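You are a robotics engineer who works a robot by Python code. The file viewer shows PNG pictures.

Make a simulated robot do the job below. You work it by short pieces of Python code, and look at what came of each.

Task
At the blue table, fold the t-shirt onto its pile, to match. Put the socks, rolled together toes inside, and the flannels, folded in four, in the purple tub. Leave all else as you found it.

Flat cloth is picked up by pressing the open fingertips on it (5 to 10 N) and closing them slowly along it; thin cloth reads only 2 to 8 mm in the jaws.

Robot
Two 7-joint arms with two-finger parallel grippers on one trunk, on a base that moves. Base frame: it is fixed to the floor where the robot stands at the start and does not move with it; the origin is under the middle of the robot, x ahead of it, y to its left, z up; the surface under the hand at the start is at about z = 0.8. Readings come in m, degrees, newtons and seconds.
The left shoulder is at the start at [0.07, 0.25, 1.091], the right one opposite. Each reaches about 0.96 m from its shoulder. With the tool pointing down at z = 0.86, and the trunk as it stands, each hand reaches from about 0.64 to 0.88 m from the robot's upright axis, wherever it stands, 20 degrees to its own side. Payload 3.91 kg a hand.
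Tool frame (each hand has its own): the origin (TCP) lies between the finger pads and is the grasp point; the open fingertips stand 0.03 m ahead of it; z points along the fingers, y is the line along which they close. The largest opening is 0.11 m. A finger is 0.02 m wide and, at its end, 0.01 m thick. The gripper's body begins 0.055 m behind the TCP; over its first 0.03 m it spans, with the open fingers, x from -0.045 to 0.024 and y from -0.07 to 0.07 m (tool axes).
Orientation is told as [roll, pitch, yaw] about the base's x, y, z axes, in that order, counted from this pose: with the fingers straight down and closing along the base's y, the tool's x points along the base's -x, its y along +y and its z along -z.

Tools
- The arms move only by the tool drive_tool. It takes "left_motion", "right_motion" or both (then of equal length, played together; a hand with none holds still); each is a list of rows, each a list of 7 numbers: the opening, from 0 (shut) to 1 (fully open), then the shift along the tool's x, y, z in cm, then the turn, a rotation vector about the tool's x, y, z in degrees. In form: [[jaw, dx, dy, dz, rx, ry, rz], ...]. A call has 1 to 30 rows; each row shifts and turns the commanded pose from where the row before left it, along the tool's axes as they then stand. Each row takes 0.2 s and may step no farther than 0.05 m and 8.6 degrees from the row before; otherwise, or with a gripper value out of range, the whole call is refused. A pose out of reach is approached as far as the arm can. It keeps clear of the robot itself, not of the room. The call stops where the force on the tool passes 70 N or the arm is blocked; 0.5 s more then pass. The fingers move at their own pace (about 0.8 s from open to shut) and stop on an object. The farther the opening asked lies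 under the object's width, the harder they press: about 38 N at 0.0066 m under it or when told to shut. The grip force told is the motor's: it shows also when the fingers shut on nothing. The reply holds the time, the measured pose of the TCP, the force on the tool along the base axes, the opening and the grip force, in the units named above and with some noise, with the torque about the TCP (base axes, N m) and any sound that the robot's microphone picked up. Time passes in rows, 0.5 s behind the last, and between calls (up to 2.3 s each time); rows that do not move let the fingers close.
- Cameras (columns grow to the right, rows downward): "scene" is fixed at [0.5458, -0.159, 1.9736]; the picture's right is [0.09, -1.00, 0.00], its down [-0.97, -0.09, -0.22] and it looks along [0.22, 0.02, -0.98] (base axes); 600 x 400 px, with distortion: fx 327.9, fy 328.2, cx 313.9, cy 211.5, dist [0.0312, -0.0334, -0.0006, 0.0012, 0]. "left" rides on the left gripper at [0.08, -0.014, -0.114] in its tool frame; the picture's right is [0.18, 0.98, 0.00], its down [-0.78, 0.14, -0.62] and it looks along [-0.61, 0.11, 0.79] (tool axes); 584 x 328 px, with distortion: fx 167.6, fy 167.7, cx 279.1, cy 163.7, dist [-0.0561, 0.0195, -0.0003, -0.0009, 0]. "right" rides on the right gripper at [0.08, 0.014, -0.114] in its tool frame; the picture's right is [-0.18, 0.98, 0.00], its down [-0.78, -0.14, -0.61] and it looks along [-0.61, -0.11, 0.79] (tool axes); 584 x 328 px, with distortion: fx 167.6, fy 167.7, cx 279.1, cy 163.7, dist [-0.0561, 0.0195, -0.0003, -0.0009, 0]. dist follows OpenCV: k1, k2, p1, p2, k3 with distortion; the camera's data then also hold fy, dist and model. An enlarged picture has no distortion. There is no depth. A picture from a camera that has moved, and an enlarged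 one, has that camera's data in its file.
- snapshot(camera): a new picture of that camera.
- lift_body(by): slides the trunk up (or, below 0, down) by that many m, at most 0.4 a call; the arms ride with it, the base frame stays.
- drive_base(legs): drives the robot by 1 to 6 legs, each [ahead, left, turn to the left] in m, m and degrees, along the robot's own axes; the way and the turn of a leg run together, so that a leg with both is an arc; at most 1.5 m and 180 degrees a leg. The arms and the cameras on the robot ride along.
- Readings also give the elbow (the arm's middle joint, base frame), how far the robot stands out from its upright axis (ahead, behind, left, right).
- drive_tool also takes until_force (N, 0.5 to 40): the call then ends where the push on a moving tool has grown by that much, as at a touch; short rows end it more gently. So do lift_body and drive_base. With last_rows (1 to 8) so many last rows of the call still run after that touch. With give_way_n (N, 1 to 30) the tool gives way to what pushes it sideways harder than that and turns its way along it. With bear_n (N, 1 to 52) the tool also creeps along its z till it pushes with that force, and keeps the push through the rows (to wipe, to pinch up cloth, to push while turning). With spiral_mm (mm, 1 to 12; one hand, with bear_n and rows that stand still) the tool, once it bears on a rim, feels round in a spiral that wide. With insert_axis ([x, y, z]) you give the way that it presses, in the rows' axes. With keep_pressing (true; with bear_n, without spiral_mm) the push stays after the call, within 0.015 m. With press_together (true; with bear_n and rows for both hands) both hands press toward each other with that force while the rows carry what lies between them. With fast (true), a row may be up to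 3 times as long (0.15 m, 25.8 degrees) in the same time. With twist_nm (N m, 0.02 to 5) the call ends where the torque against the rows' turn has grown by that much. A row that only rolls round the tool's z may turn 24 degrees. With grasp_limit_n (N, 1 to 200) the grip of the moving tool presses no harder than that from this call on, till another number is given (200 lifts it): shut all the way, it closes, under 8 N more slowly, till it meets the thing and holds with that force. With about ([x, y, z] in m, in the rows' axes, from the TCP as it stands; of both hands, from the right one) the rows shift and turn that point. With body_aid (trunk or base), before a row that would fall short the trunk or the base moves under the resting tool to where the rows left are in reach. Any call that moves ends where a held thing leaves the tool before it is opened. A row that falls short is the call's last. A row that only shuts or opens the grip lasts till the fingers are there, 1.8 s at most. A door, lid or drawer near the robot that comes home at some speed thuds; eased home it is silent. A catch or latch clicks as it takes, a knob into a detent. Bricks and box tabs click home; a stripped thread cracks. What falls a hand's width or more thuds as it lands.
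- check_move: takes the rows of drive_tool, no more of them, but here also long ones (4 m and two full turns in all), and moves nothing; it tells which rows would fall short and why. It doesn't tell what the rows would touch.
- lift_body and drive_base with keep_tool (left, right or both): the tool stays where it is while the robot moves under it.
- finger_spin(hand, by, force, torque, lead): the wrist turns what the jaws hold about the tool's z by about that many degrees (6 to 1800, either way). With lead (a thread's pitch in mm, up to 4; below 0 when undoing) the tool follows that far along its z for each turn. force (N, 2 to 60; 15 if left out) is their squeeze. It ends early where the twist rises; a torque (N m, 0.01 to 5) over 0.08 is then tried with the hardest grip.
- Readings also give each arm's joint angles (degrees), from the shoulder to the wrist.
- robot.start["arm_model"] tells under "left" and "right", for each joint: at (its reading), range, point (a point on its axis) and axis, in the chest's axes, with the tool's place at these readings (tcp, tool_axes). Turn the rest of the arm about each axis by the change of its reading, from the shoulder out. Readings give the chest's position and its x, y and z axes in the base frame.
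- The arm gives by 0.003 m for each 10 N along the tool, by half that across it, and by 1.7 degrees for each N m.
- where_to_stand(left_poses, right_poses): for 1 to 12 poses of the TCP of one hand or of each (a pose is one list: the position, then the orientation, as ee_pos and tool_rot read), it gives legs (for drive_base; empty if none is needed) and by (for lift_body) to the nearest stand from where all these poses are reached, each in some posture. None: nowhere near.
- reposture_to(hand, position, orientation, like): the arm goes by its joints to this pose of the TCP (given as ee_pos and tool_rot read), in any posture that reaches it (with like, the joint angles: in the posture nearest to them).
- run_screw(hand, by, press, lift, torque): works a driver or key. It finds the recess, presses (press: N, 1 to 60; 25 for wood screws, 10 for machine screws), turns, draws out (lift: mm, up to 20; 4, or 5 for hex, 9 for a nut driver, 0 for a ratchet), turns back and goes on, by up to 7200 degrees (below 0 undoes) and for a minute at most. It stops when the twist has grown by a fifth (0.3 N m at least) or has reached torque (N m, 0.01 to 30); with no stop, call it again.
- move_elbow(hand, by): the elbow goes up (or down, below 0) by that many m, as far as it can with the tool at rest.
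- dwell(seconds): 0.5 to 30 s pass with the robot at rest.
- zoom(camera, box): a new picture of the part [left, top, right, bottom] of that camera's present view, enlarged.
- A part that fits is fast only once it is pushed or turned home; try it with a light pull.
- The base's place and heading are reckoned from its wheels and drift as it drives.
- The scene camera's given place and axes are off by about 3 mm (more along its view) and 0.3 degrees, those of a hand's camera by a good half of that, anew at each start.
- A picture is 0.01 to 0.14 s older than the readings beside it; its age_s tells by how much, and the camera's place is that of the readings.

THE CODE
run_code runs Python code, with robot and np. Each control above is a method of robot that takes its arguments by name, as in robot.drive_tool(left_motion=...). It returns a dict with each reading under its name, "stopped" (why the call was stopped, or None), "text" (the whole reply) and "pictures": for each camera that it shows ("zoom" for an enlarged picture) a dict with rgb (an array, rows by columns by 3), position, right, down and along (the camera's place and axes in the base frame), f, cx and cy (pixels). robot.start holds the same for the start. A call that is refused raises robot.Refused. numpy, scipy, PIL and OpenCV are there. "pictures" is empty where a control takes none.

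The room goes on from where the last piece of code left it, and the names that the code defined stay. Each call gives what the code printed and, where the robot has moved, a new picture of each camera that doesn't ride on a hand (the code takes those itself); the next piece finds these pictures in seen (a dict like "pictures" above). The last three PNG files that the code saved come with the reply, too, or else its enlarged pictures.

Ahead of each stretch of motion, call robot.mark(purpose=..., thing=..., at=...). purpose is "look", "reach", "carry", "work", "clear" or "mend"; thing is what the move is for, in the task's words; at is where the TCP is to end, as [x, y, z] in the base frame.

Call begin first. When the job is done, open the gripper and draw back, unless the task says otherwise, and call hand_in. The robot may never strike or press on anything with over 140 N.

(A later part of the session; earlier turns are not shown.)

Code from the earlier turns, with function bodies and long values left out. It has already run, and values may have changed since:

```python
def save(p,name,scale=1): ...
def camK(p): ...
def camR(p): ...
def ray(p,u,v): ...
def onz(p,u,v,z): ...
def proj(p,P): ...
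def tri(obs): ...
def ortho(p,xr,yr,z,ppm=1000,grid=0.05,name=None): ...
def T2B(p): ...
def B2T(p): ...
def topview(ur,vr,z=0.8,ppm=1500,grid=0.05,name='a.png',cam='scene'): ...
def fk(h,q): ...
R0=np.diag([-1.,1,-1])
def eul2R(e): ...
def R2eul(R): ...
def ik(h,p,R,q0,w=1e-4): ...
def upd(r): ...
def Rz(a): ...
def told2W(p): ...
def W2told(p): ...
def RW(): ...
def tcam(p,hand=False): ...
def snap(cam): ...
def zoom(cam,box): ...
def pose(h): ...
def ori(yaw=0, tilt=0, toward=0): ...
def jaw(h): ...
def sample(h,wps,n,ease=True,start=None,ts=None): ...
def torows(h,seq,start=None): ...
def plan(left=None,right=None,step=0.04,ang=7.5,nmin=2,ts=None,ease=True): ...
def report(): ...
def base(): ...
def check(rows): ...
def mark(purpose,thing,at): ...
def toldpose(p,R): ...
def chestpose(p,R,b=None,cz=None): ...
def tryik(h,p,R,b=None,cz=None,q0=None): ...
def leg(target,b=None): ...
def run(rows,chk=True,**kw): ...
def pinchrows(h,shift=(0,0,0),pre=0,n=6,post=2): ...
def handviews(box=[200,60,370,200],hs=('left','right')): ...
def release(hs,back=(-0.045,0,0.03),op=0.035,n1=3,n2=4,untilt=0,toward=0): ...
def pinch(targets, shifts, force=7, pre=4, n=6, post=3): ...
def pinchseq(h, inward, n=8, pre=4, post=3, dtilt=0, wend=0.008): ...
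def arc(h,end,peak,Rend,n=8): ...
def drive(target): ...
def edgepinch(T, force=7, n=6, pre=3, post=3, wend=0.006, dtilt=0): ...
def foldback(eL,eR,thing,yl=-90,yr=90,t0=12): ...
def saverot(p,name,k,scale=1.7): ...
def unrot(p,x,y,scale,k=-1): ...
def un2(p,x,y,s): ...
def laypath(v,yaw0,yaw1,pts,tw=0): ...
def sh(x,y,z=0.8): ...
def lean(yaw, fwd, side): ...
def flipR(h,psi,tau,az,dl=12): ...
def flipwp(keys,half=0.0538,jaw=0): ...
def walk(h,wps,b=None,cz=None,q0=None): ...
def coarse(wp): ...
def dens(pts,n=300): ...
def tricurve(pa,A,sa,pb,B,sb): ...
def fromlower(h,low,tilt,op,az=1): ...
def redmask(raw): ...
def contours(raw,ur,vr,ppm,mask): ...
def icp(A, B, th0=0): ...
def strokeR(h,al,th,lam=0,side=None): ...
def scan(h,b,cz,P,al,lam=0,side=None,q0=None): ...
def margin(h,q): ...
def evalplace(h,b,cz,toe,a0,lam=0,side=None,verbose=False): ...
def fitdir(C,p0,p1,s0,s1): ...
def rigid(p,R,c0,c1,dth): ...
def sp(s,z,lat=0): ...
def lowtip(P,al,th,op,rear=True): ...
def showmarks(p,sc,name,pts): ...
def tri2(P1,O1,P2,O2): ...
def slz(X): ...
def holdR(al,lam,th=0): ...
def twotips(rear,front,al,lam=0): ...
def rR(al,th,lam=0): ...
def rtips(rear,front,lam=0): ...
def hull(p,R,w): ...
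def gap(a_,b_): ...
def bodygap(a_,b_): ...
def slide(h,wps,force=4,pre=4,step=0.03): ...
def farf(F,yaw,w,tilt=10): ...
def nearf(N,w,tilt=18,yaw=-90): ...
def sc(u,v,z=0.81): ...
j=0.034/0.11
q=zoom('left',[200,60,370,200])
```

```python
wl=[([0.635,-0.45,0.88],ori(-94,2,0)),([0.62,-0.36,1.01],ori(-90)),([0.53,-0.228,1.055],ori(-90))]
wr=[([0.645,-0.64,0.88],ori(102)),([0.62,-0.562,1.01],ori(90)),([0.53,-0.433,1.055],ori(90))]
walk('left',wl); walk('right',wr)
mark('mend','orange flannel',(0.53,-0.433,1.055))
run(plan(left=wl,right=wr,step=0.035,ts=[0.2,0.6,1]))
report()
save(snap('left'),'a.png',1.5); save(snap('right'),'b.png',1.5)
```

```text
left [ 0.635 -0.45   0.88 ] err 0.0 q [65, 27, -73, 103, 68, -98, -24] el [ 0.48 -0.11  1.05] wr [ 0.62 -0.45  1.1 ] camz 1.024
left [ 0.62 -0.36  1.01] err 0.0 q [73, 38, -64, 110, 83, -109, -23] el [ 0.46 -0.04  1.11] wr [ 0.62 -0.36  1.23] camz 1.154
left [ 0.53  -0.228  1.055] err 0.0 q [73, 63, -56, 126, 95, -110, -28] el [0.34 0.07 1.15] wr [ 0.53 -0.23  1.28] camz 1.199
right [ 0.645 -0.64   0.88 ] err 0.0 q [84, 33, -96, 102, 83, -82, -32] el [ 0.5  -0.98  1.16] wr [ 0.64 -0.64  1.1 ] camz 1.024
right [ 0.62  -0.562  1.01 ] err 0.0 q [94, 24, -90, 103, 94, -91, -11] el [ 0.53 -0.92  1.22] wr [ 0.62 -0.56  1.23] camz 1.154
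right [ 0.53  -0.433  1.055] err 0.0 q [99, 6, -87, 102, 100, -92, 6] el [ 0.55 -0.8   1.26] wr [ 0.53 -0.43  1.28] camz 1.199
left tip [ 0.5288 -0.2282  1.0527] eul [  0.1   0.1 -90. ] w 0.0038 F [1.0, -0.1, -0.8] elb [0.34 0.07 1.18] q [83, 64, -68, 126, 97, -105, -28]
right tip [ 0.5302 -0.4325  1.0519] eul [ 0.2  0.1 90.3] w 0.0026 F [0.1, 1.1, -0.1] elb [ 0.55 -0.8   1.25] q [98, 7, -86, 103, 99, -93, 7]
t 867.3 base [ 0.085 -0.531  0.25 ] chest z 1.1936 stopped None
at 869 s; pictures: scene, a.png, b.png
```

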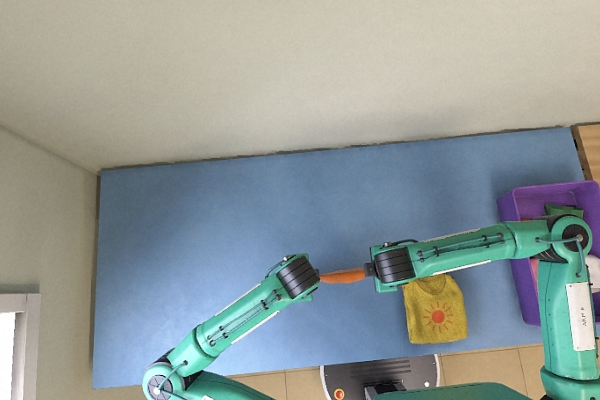

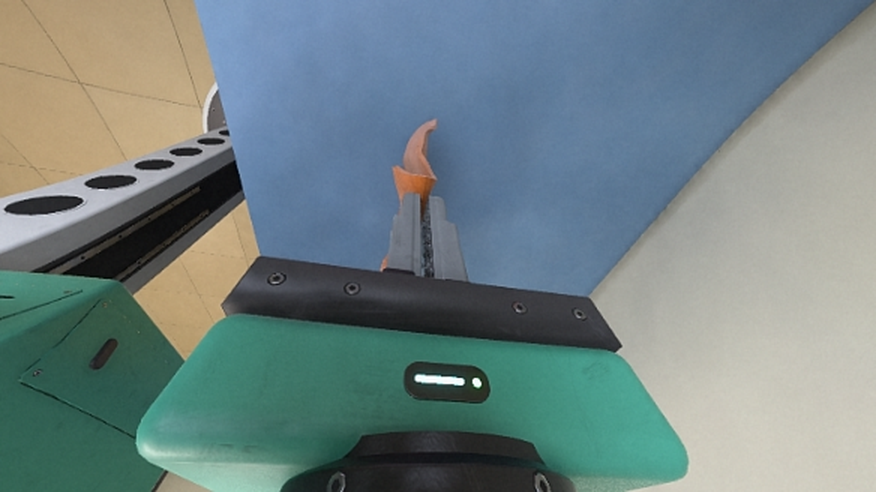

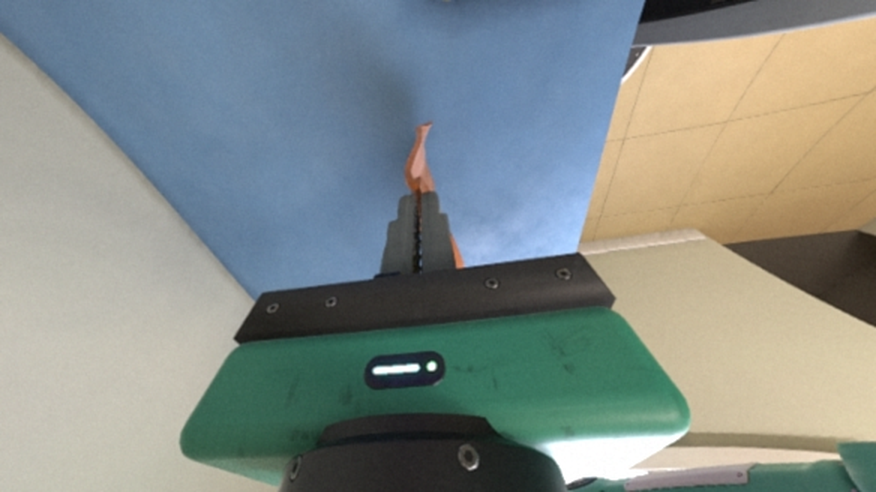

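```python
pts=[(0.522,1.02),(0.57,0.992),(0.63,0.945),(0.682,0.893)]
mark('work','orange flannel',(0.57,-0.434,0.812))
run(plan(left=[([u,-0.226,z],ori(-90)) for u,z in pts],right=[([u,-0.434,z],ori(90)) for u,z in pts],step=0.028))
report()
q,_=topview((0.45,0.82),(-0.52,-0.13),z=0.802,ppm=2000,name='c.png')
for h,nm,vr in(('left','a.png',(-0.28,-0.16)),('right','b.png',(-0.50,-0.38))):
    q0=snap(h); x=proj(q0,np.array([[0.56,np.mean(vr),0.802]]))[0]
    q=zoom(h,[x[0]-60,x[1]-45,x[0]+60,x[1]+45]); ortho(q,(0.49,0.63),vr,0.802,ppm=5000,grid=0.01,name=nm)
```

```text
left tip [ 0.6821 -0.2263  0.893 ] eul [ -0.1  -0.1 -89.8] w 0.0038 F [0.9, -1.4, -0.2] elb [0.4  0.02 1.12] q [73, 51, -78, 98, 79, -90, -44]
right tip [ 0.6816 -0.4342  0.8924] eul [ 0.3  0.1 90. ] w 0.0026 F [-0.8, 1.9, -0.3] elb [ 0.56 -0.78  1.16] q [86, 4, -96, 77, 87, -83, -16]
t 872.5 base [ 0.085 -0.531  0.25 ] chest z 1.1937 stopped None
at 873 s; pictures: scene, c.png, a.png, b.png
```

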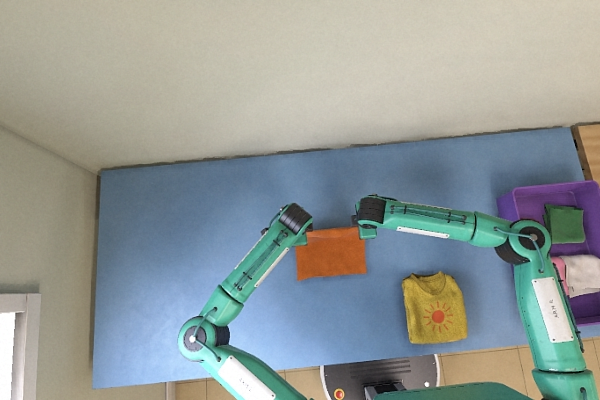

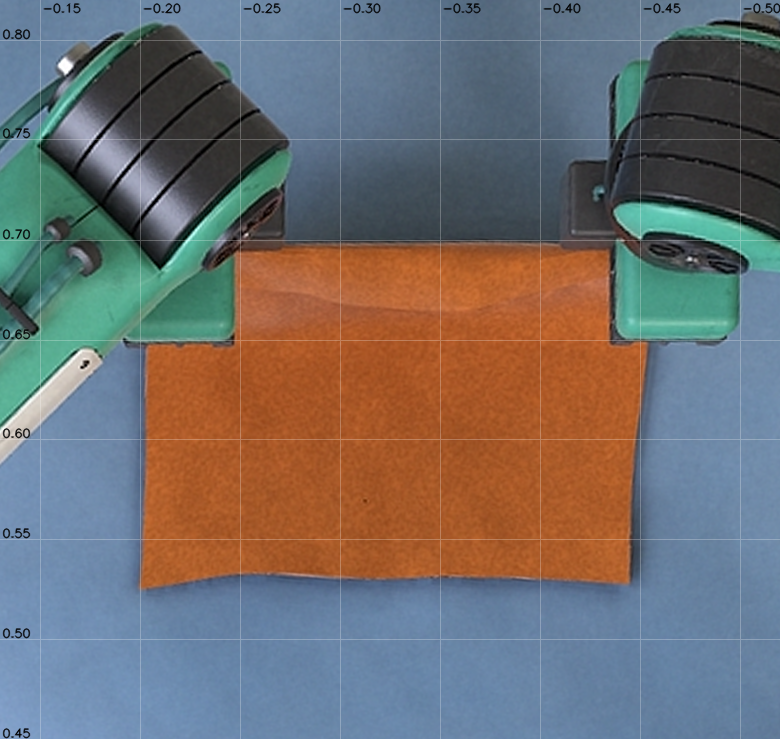

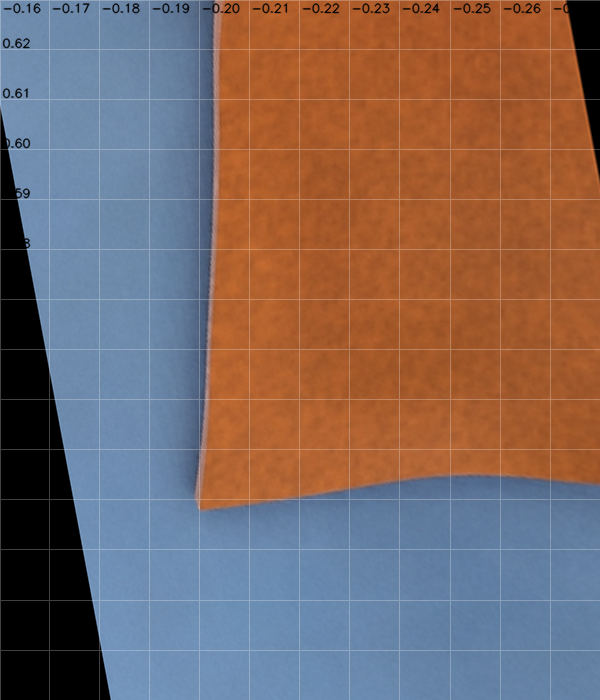

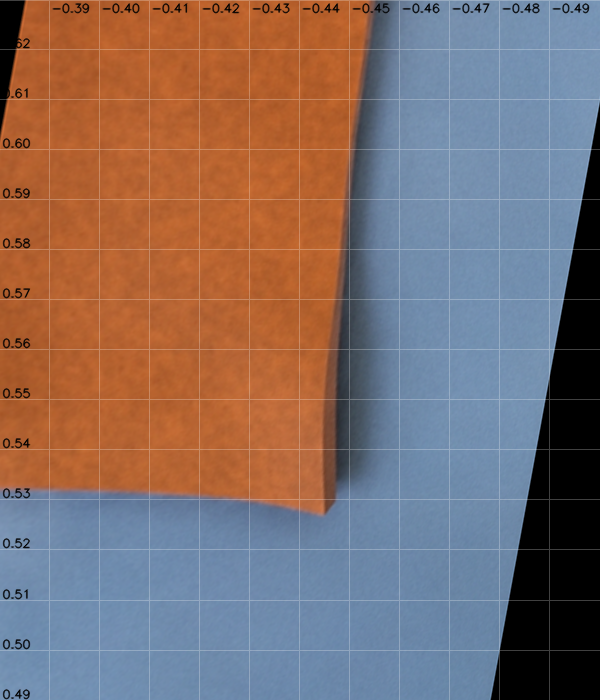

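```python
pts=[(0.64,0.886,4,0.3),(0.592,0.864,13,0.7),(0.562,0.842,20,1),(0.566,0.813,20,1)]
run(plan(left=[([u,-0.226+0.006*s,z],ori(-90,t,180)) for u,z,t,s in pts],right=[([u,-0.434+0.008*s,z],ori(90,t,180)) for u,z,t,s in pts],step=0.02))
report()
q,_=topview((0.45,0.72),(-0.52,-0.13),z=0.805,ppm=2000,name='c.png')
handviews()
```

```text
left tip [ 0.5657 -0.2195  0.8133] eul [-20.3   0.1 -90. ] w 0.0038 F [1.6, -0.4, 2.3] elb [0.38 0.03 1.09] q [65, 54, -82, 102, 87, -94, -43]
right tip [ 0.5663 -0.4256  0.8143] eul [19.8 -0.2 89.9] w 0.0026 F [-0.6, 1.3, 4.4] elb [ 0.54 -0.78  1.09] q [75, 4, -96, 79, 96, -84, -14]
t 875.3 base [ 0.085 -0.531  0.25 ] chest z 1.1938 stopped None
at 875 s; pictures: scene, c.png, a.png, b.png
```

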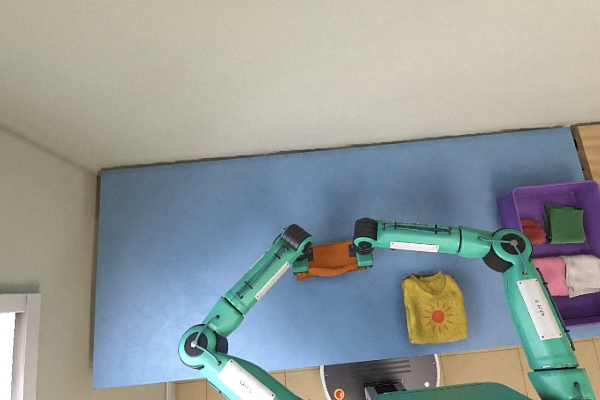

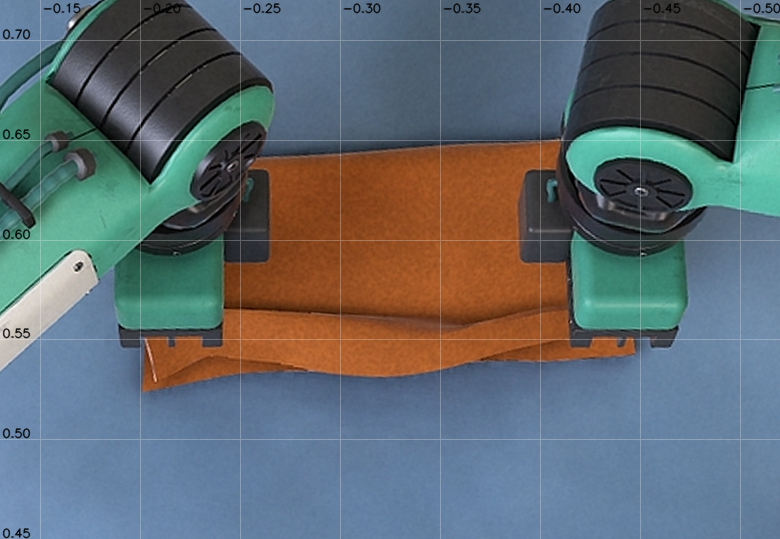

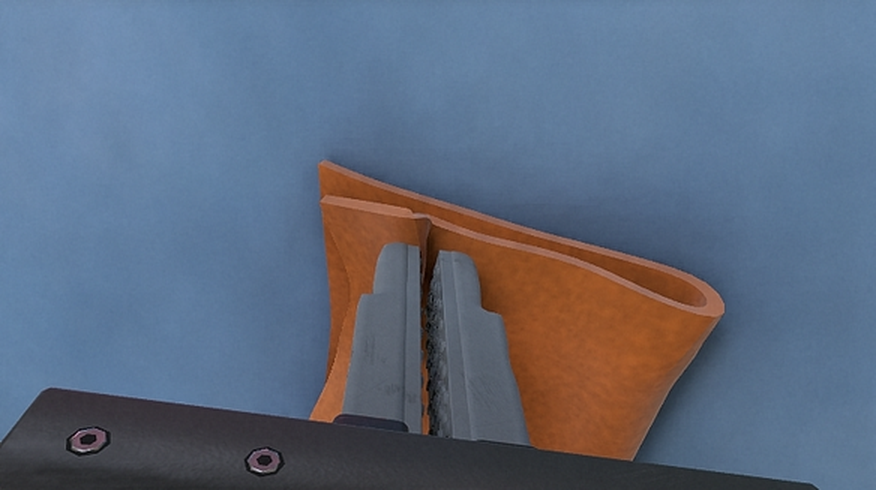

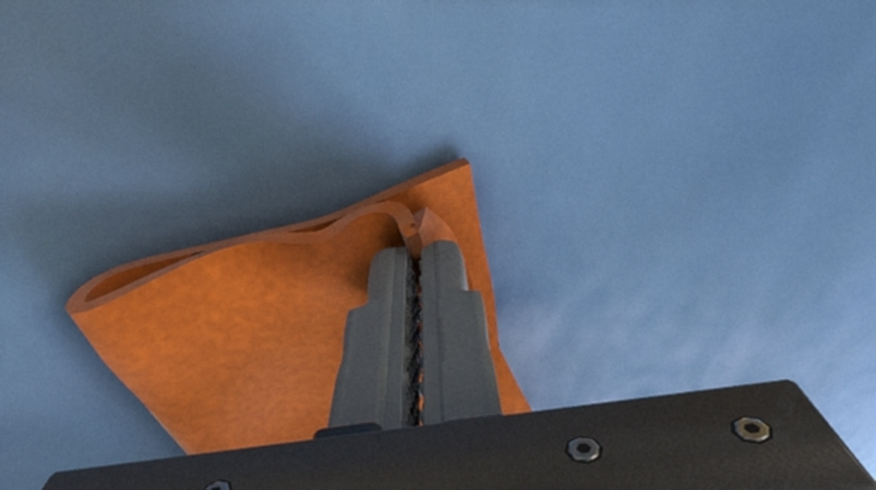

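```python
mark('clear','orange flannel',(0.565,-0.426,0.865))
rows={}
for h in('left','right'):
    p,R=pose(h); y=R[:,1]*np.sign(R[0,1]); seq=[]
    for w,dz in((0.014,0.002),(0.026,0.003),(0.036,0.005),(0.038,0.014),(0.038,0.03),(0.038,0.045)):
        seq.append((p-y*(w-0.004)/2+[0.3*max(0,dz-0.005),0,dz],ori(0,-10*max(0,dz-0.005)/0.04,180)@R0@R,w/0.11))
    rows[h]=torows(h,seq)
run(rows)
report()
q,_=topview((0.45,0.72),(-0.52,-0.13),z=0.805,ppm=2000,name='c.png')
handviews([170,40,400,200])
```

```text
left tip [ 0.5624 -0.2195  0.8636] eul [ -9.8   0.  -89.9] w 0.0389 F [1.0, 0.3, -0.4] elb [0.35 0.06 1.11] q [67, 60, -79, 113, 84, -92, -38]
right tip [ 0.563  -0.4257  0.8635] eul [ 9.8 -0.4 89.8] w 0.0389 F [-0.3, 0.3, -0.2] elb [ 0.55 -0.79  1.13] q [82, 5, -97, 90, 91, -83, -5]
t 877.1 base [ 0.085 -0.531  0.25 ] chest z 1.1933 stopped None
at 877 s; pictures: scene, c.png, a.png, b.png
```

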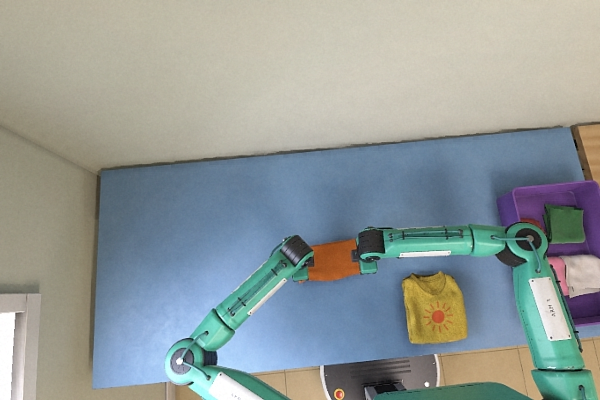

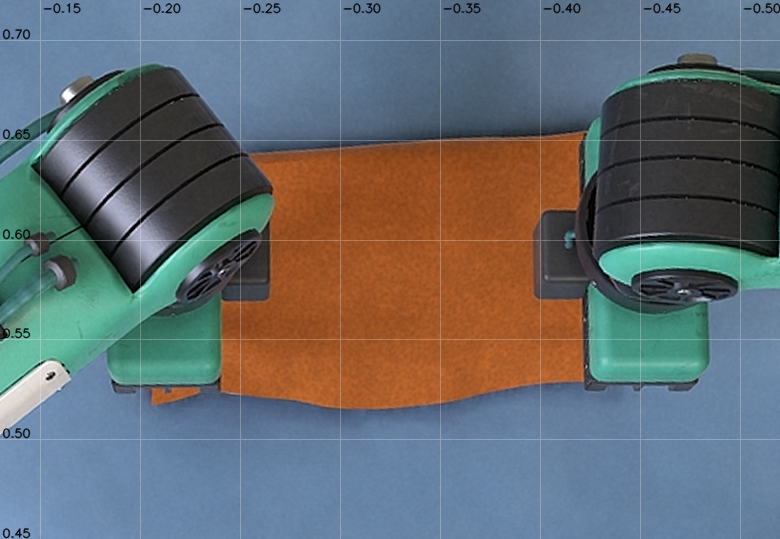

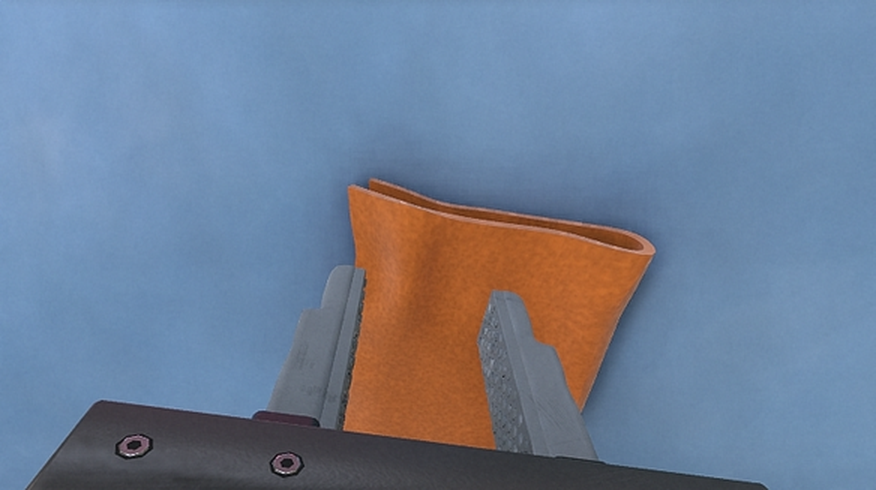

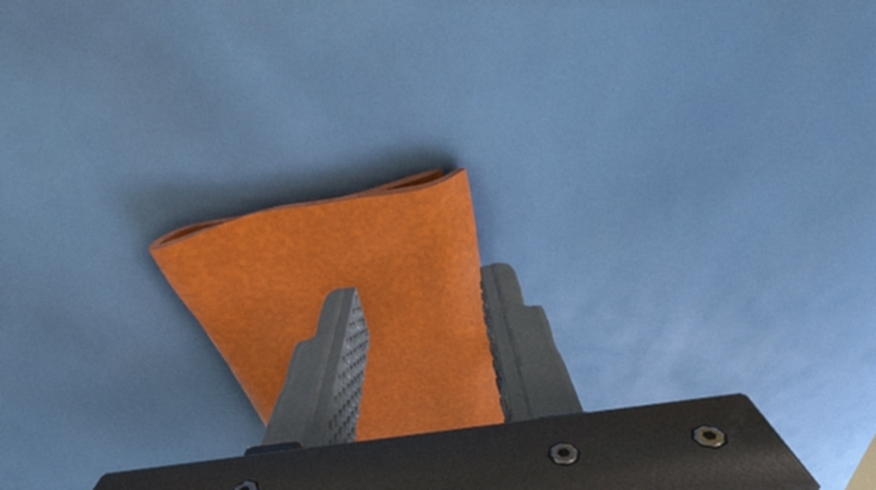

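```python
report()
q,im=topview((0.25,0.85),(-1.3,-0.1),z=0.81,ppm=900,name='a.png')
p=snap('right'); ortho(p,(0.44,0.72),(-0.52,-0.15),0.805,2200,0.02,'b.png')
save(snap('scene'),'c.png',2)
```

```text
left tip [ 0.5624 -0.2195  0.8636] eul [ -9.8   0.  -89.9] w 0.0389 F [1.0, 0.3, -0.4] elb [0.35 0.06 1.11] q [67, 60, -79, 113, 84, -92, -38]
right tip [ 0.563  -0.4257  0.8635] eul [ 9.8 -0.4 89.8] w 0.0389 F [-0.3, 0.3, -0.2] elb [ 0.55 -0.79  1.13] q [82, 5, -97, 90, 91, -83, -5]
t 877.1 base [ 0.085 -0.531  0.25 ] chest z 1.1933 stopped None
at 877 s; pictures: a.png, b.png, c.png
```

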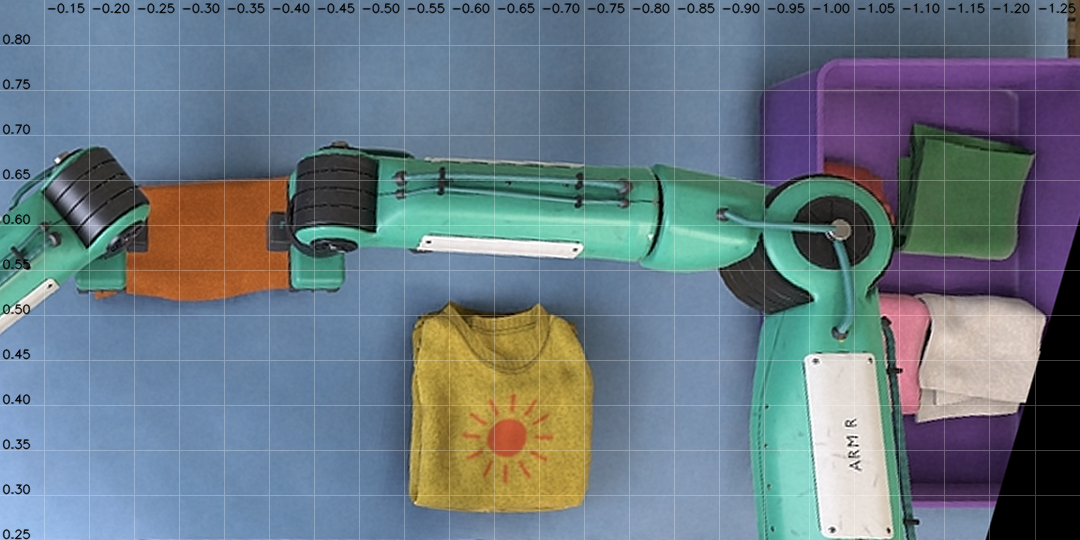

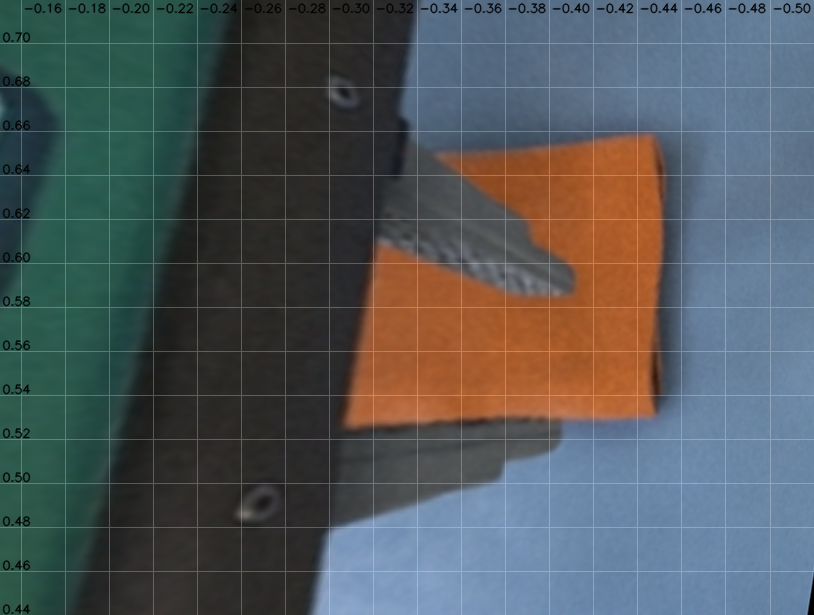

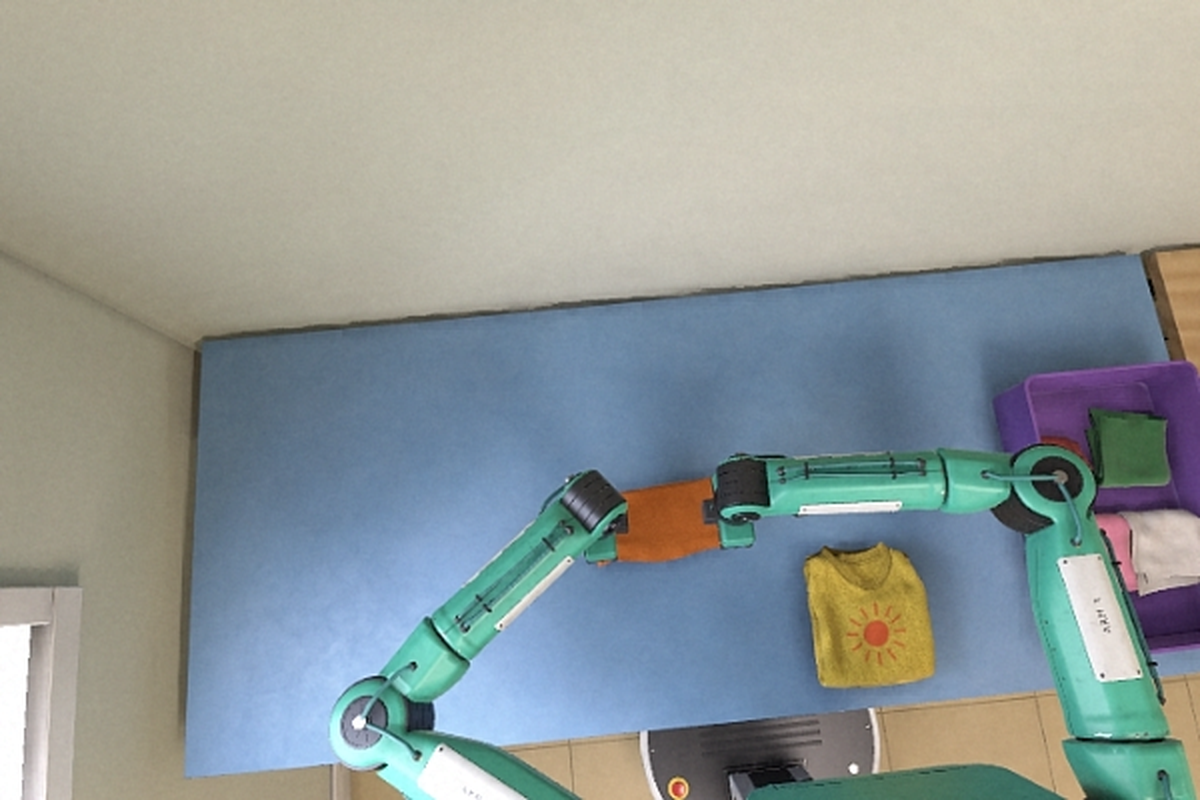

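```python
L=[([0.52,-0.19,0.90],ori(-88,6,180),0.7),([0.45,-0.11,0.96],ori(-82),1.0),([0.41,-0.02,1.02],ori(-76),1.0)]
Rr=[([0.565,-0.40,0.875],ori(62,6,180),0.5),([0.568,-0.355,0.868],ori(28,2,180),0.66),([0.57,-0.326,0.838],ori(3),0.66)]
walk('right',Rr); walk('left',L)
rows=plan(left=L,right=Rr,step=0.035)
print(len(rows['left']),check(rows))
```

```text
right [ 0.565 -0.4    0.875] err 0.0 q [83, 1, -97, 88, 89, -83, 25] el [ 0.55 -0.77  1.14] wr [ 0.58 -0.4   1.09] camz 1.022
right [ 0.568 -0.355  0.868] err 0.0 q [82, -5, -97, 82, 85, -83, 61] el [ 0.54 -0.72  1.14] wr [ 0.57 -0.36  1.09] camz 1.014
right [ 0.57  -0.326  0.838] err 0.0 q [79, -10, -99, 77, 81, -81, 85] el [ 0.54 -0.69  1.12] wr [ 0.57 -0.33  1.06] camz 0.982
left [ 0.52 -0.19  0.9 ] err 0.0 q [68, 70, -77, 123, 84, -91, -36] el [0.3  0.09 1.14] wr [ 0.54 -0.19  1.12] camz 1.044
left [ 0.45 -0.11  0.96] err 0.0 q [71, 92, -74, 134, 88, -87, -40] el [0.16 0.12 1.2 ] wr [ 0.45 -0.11  1.18] camz 1.104
left [ 0.41 -0.02  1.02] err 0.0 q [76, 106, -70, 129, 97, -92, -53] el [0.06 0.11 1.22] wr [ 0.41 -0.02  1.24] camz 1.164
15 every row is in reach
at 877 s; pictures: scene
```

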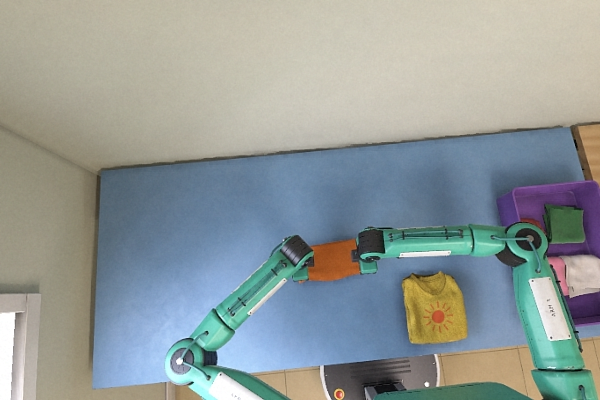

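```python
mark('reach','orange flannel',[0.57,-0.326,0.838])
run(rows); report()
p=snap('right'); ortho(p,(0.46,0.70),(-0.49,-0.16),0.805,3000,0.01,'b.png'); save(p,'c.png',2)
q,im=topview((0.45,0.72),(-0.52,-0.13),z=0.805,ppm=2400,grid=0.02,name='a.png')
```

```text
left tip [ 0.411  -0.0204  1.0209] eul [ -0.2   0.3 -76.2] w 0.1099 F [0.8, -0.1, -0.5] elb [0.06 0.11 1.22] q [75, 106, -69, 130, 97, -93, -52]
right tip [ 0.5694 -0.3258  0.8379] eul [-0.2 -0.1  3.1] w 0.0728 F [-0.4, 0.3, -0.4] elb [ 0.54 -0.69  1.12] q [80, -9, -99, 78, 81, -81, 86]
t 881.2 base [ 0.085 -0.531  0.25 ] chest z 1.1939 stopped None
at 881 s; pictures: scene, b.png, c.png, a.png
```

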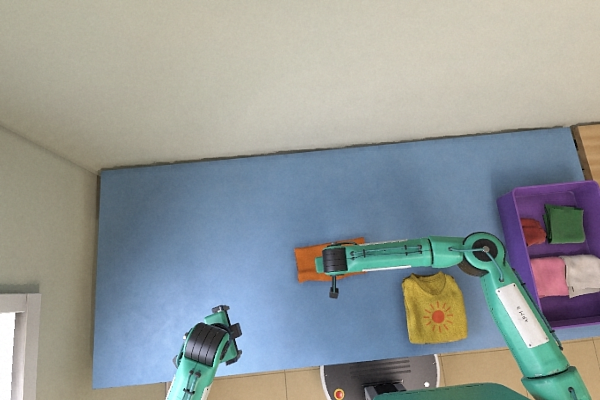

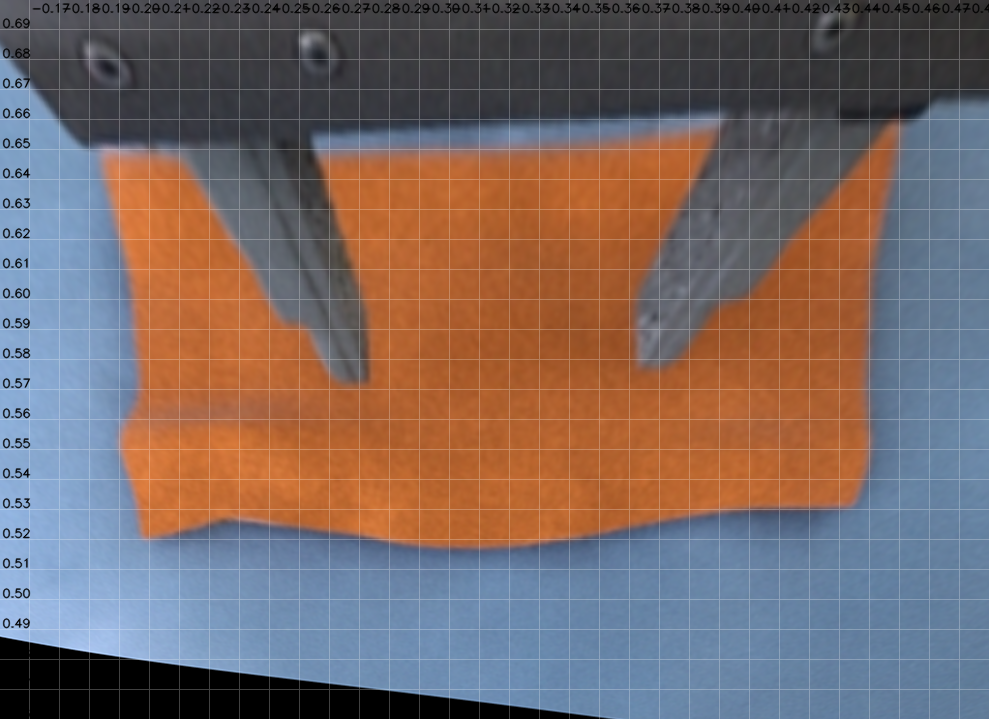

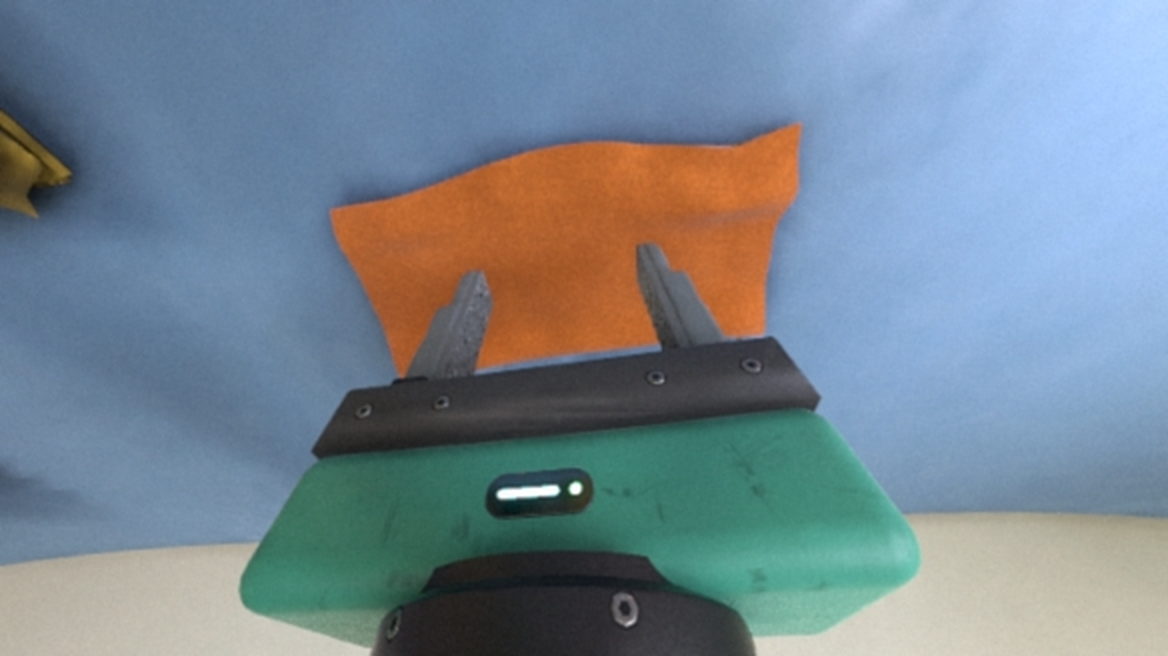

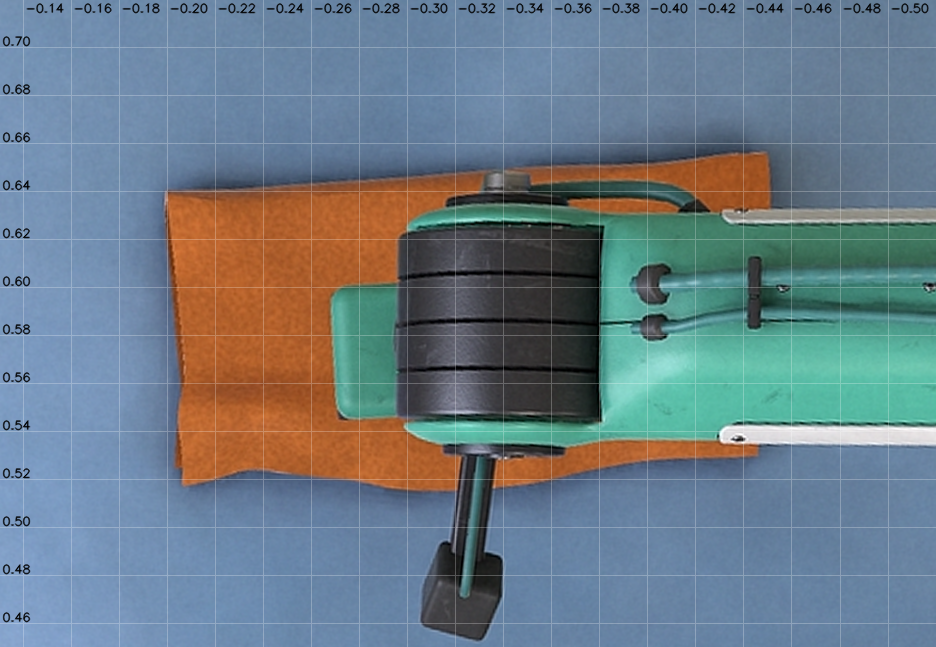

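```python
mark('reach','orange flannel',[0.572,-0.3265,0.806])
r=pinch({'right':[0.572,-0.3265,0.811]},{'right':(0,0,0)},force=7,pre=3,n=9,post=2)
report()
p=snap('right'); ortho(p,(0.46,0.70),(-0.49,-0.16),0.805,3000,0.01,'b.png'); save(p,'c.png',2)
save(snap('left'),'a.png',2)
```

```text
left tip [ 0.4109 -0.0203  1.0208] eul [ -0.1   0.3 -76.2] w 0.1099 F [0.5, 0.2, -0.5] elb [0.06 0.11 1.22] q [75, 106, -69, 130, 97, -93, -52]
right tip [ 0.5719 -0.3262  0.8056] eul [-0.2 -0.2  3.3] w 0.0104 F [0.7, 1.1, 7.0] elb [ 0.54 -0.69  1.1 ] q [77, -10, -101, 76, 79, -79, 85]
t 886.6 base [ 0.085 -0.531  0.25 ] chest z 1.1939 stopped None
at 887 s; pictures: scene, b.png, c.png, a.png
```

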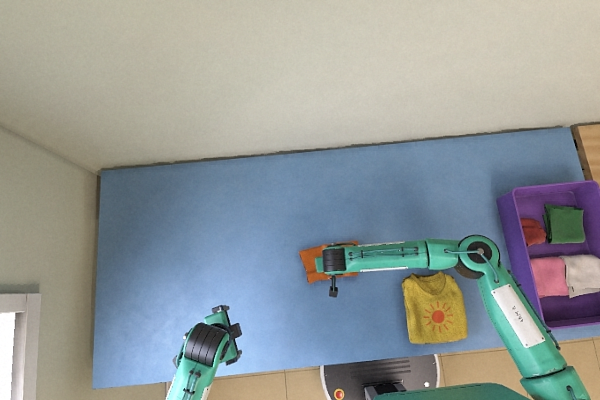

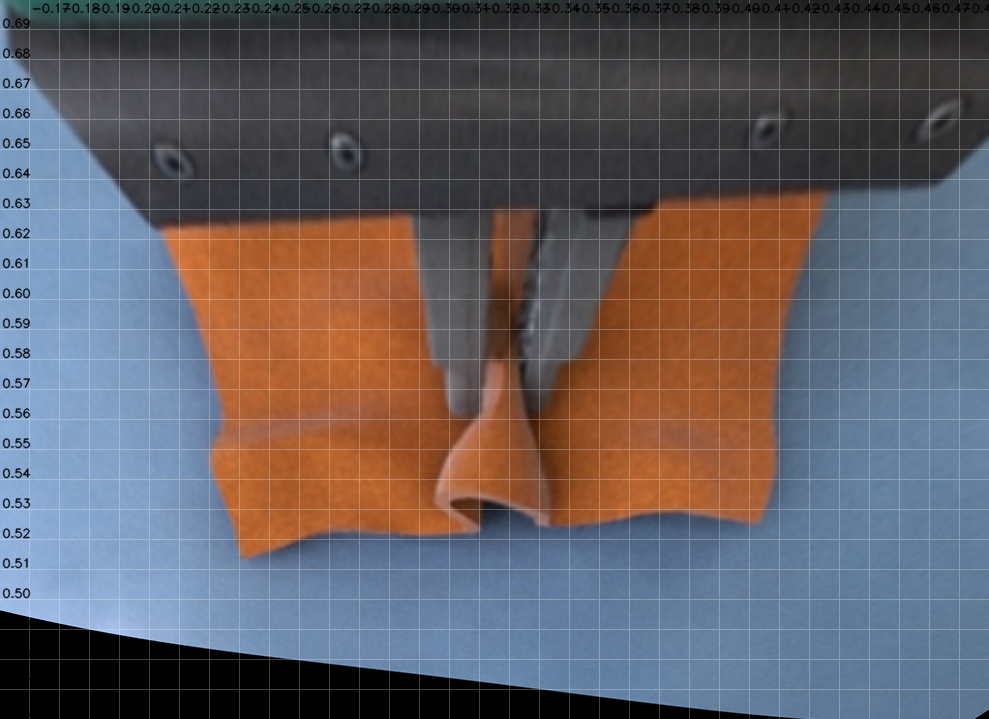

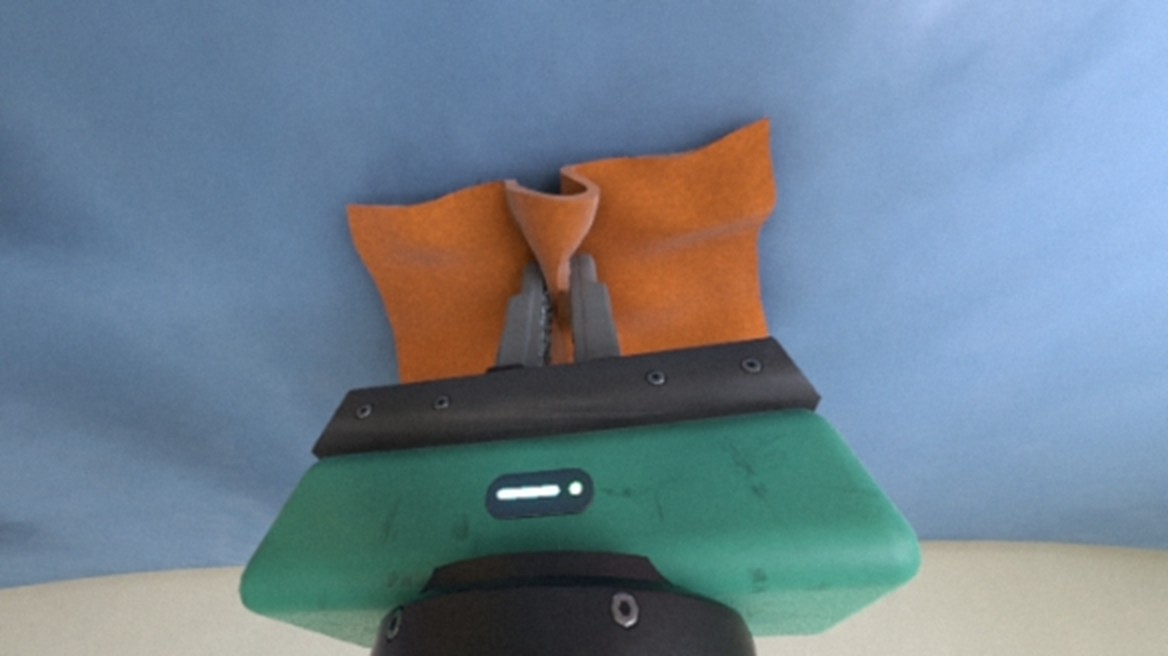

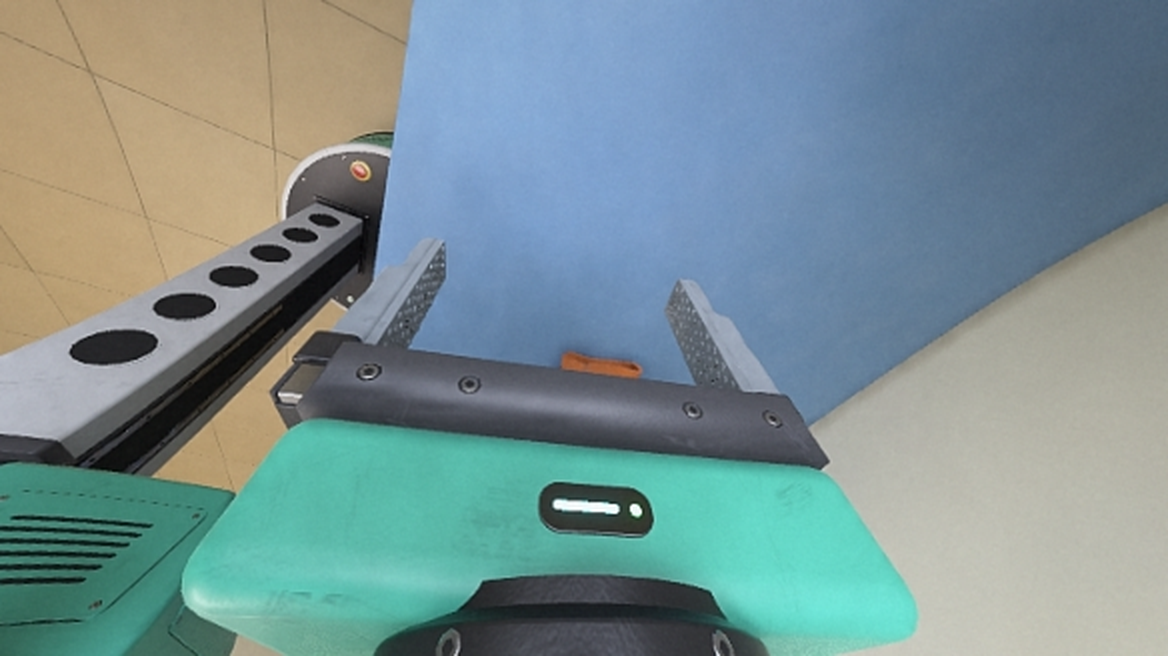

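```python
V=-1.146
W1=[([0.575,-0.328,0.88],ori(3)),([0.595,-0.36,0.97],ori(0))]
W2=[([0.66,-0.55,1.03],ori(-22,6,0)),([0.76,-0.85,1.05],ori(-58,16,0)),([0.82,-1.08,1.04],ori(-85,26,0)),([0.825,V,0.99],ori(-90,30,0))]
W3=[([0.80,V,0.955],ori(-90,30,0)),([0.75,V,0.94],ori(-90,32,0)),([0.70,V,0.915],ori(-90,35,0)),([0.66,V,0.888],ori(-90,35,0)),([0.63,V,0.868],ori(-90,35,0)),([0.605,V,0.848],ori(-90,35,0))]
walk('right',W1+W2+W3)
def tubclear(p,R,w=0.01):
    H=hull(np.array(p,float),R,w)
    # distance to the four walls (as slabs up to z=0.91)
    walls=[((0.305,0.311),(-1.24,-0.946)),((0.753,0.765),(-1.245,-0.946)),((0.305,0.76),(-0.952,-0.94)),((0.305,0.76),(-1.246,-1.234))]
    out=[]
    for (u0,u1),(v0,v1) in walls:
        d=np.stack([np.maximum(0,np.maximum(u0-H[:,0],H[:,0]-u1)),np.maximum(0,np.maximum(v0-H[:,1],H[:,1]-v1)),np.maximum(0,H[:,2]-0.91)],1)
        out.append(round(float(np.linalg.norm(d,axis=1).min()),3))
    return out
for w in W2+W3: print(w[0],tubclear(w[0],w[1]))
```

```text
right [ 0.575 -0.328  0.88 ] err 0.0 q [82, -9, -96, 78, 84, -84, 85] el [ 0.54 -0.7   1.14] wr [ 0.57 -0.33  1.1 ] camz 1.024
right [ 0.595 -0.36   0.97 ] err 0.0 q [89, -4, -90, 82, 89, -90, 87] el [ 0.55 -0.73  1.19] wr [ 0.59 -0.36  1.19] camz 1.114
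right [ 0.66 -0.55  1.03] err 0.0 q [94, 21, -87, 98, 89, -92, 99] el [ 0.53 -0.91  1.22] wr [ 0.63 -0.55  1.25] camz 1.165
right [ 0.76 -0.85  1.05] err 0.0 q [94, 53, -85, 95, 82, -86, 100] el [ 0.41 -1.08  1.21] wr [ 0.7  -0.85  1.26] camz 1.177
right [ 0.82 -1.08  1.04] err 0.0 q [90, 63, -83, 73, 83, -71, 96] el [ 0.35 -1.13  1.2 ] wr [ 0.72 -1.08  1.24] camz 1.166
right [ 0.825 -1.146  0.99 ] err 0.0 q [84, 65, -82, 66, 86, -61, 91] el [ 0.34 -1.13  1.18] wr [ 0.71 -1.15  1.18] camz 1.115
right [ 0.8   -1.146  0.955] err 0.0 q [80, 69, -84, 71, 86, -56, 93] el [ 0.32 -1.14  1.17] wr [ 0.69 -1.15  1.15] camz 1.08
right [ 0.75  -1.146  0.94 ] err 0.0 q [77, 77, -85, 83, 84, -51, 98] el [ 0.26 -1.16  1.17] wr [ 0.63 -1.15  1.13] camz 1.062
right [ 0.7   -1.146  0.915] err 0.0 q [74, 85, -87, 92, 81, -42, 102] el [ 0.21 -1.18  1.18] wr [ 0.57 -1.15  1.1 ] camz 1.033
right [ 0.66  -1.146  0.888] err 0.0 q [71, 89, -90, 97, 79, -37, 104] el [ 0.18 -1.18  1.19] wr [ 0.53 -1.15  1.07] camz 1.006
right [ 0.63  -1.146  0.868] err 0.0 q [69, 92, -92, 100, 77, -33, 106] el [ 0.16 -1.18  1.19] wr [ 0.5  -1.15  1.05] camz 0.986
right [ 0.605 -1.146  0.848] err 0.0 q [67, 94, -95, 102, 74, -29, 108] el [ 0.15 -1.18  1.2 ] wr [ 0.47 -1.15  1.03] camz 0.966
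[0.66, -0.55, 1.03] [0.491, 0.396, 0.376, 0.643]
[0.76, -0.85, 1.05] [0.417, 0.159, 0.156, 0.388]
[0.82, -1.08, 1.04] [0.443, 0.13, 0.177, 0.195]
[0.825, -1.146, 0.99] [0.417, 0.086, 0.199, 0.119]
[0.8, -1.146, 0.955] [0.38, 0.043, 0.169, 0.091]
[0.75, -1.146, 0.94] [0.323, 0.027, 0.154, 0.081]
[0.7, -1.146, 0.915] [0.261, 0.043, 0.131, 0.073]
[0.66, -1.146, 0.888] [0.214, 0.081, 0.114, 0.054]
[0.63, -1.146, 0.868] [0.18, 0.111, 0.104, 0.045]
[0.605, -1.146, 0.848] [0.152, 0.136, 0.097, 0.043]
at 887 s; pictures: none, as the robot has not moved
```

```python
mark('work','orange flannel',[0.595,-0.36,0.97])
run(plan(right=W1,step=0.022)); report()
save(snap('right'),'c.png',2)
save(zoom('right',[190,40,390,200]),'b.png',1.3)
pl=snap('left'); print(proj(pl,[[0.595,-0.36,0.92]]))
save(pl,'a.png',2)
```

```text
left tip [ 0.411  -0.0201  1.0207] eul [ -0.2   0.3 -76.2] w 0.1099 F [0.7, -0.1, -0.4] elb [0.06 0.11 1.22] q [76, 106, -70, 130, 97, -93, -52]
right tip [ 0.5969 -0.3615  0.9676] eul [0.  0.3 0. ] w 0.0104 F [-0.4, 0.5, -0.5] elb [ 0.55 -0.73  1.19] q [89, -3, -90, 83, 89, -90, 87]
t 889.7 base [ 0.085 -0.531  0.25 ] chest z 1.1946 stopped None
[[289.22633413 239.4907789 ]]
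at 891 s; pictures: scene, c.png, b.png, a.png
```

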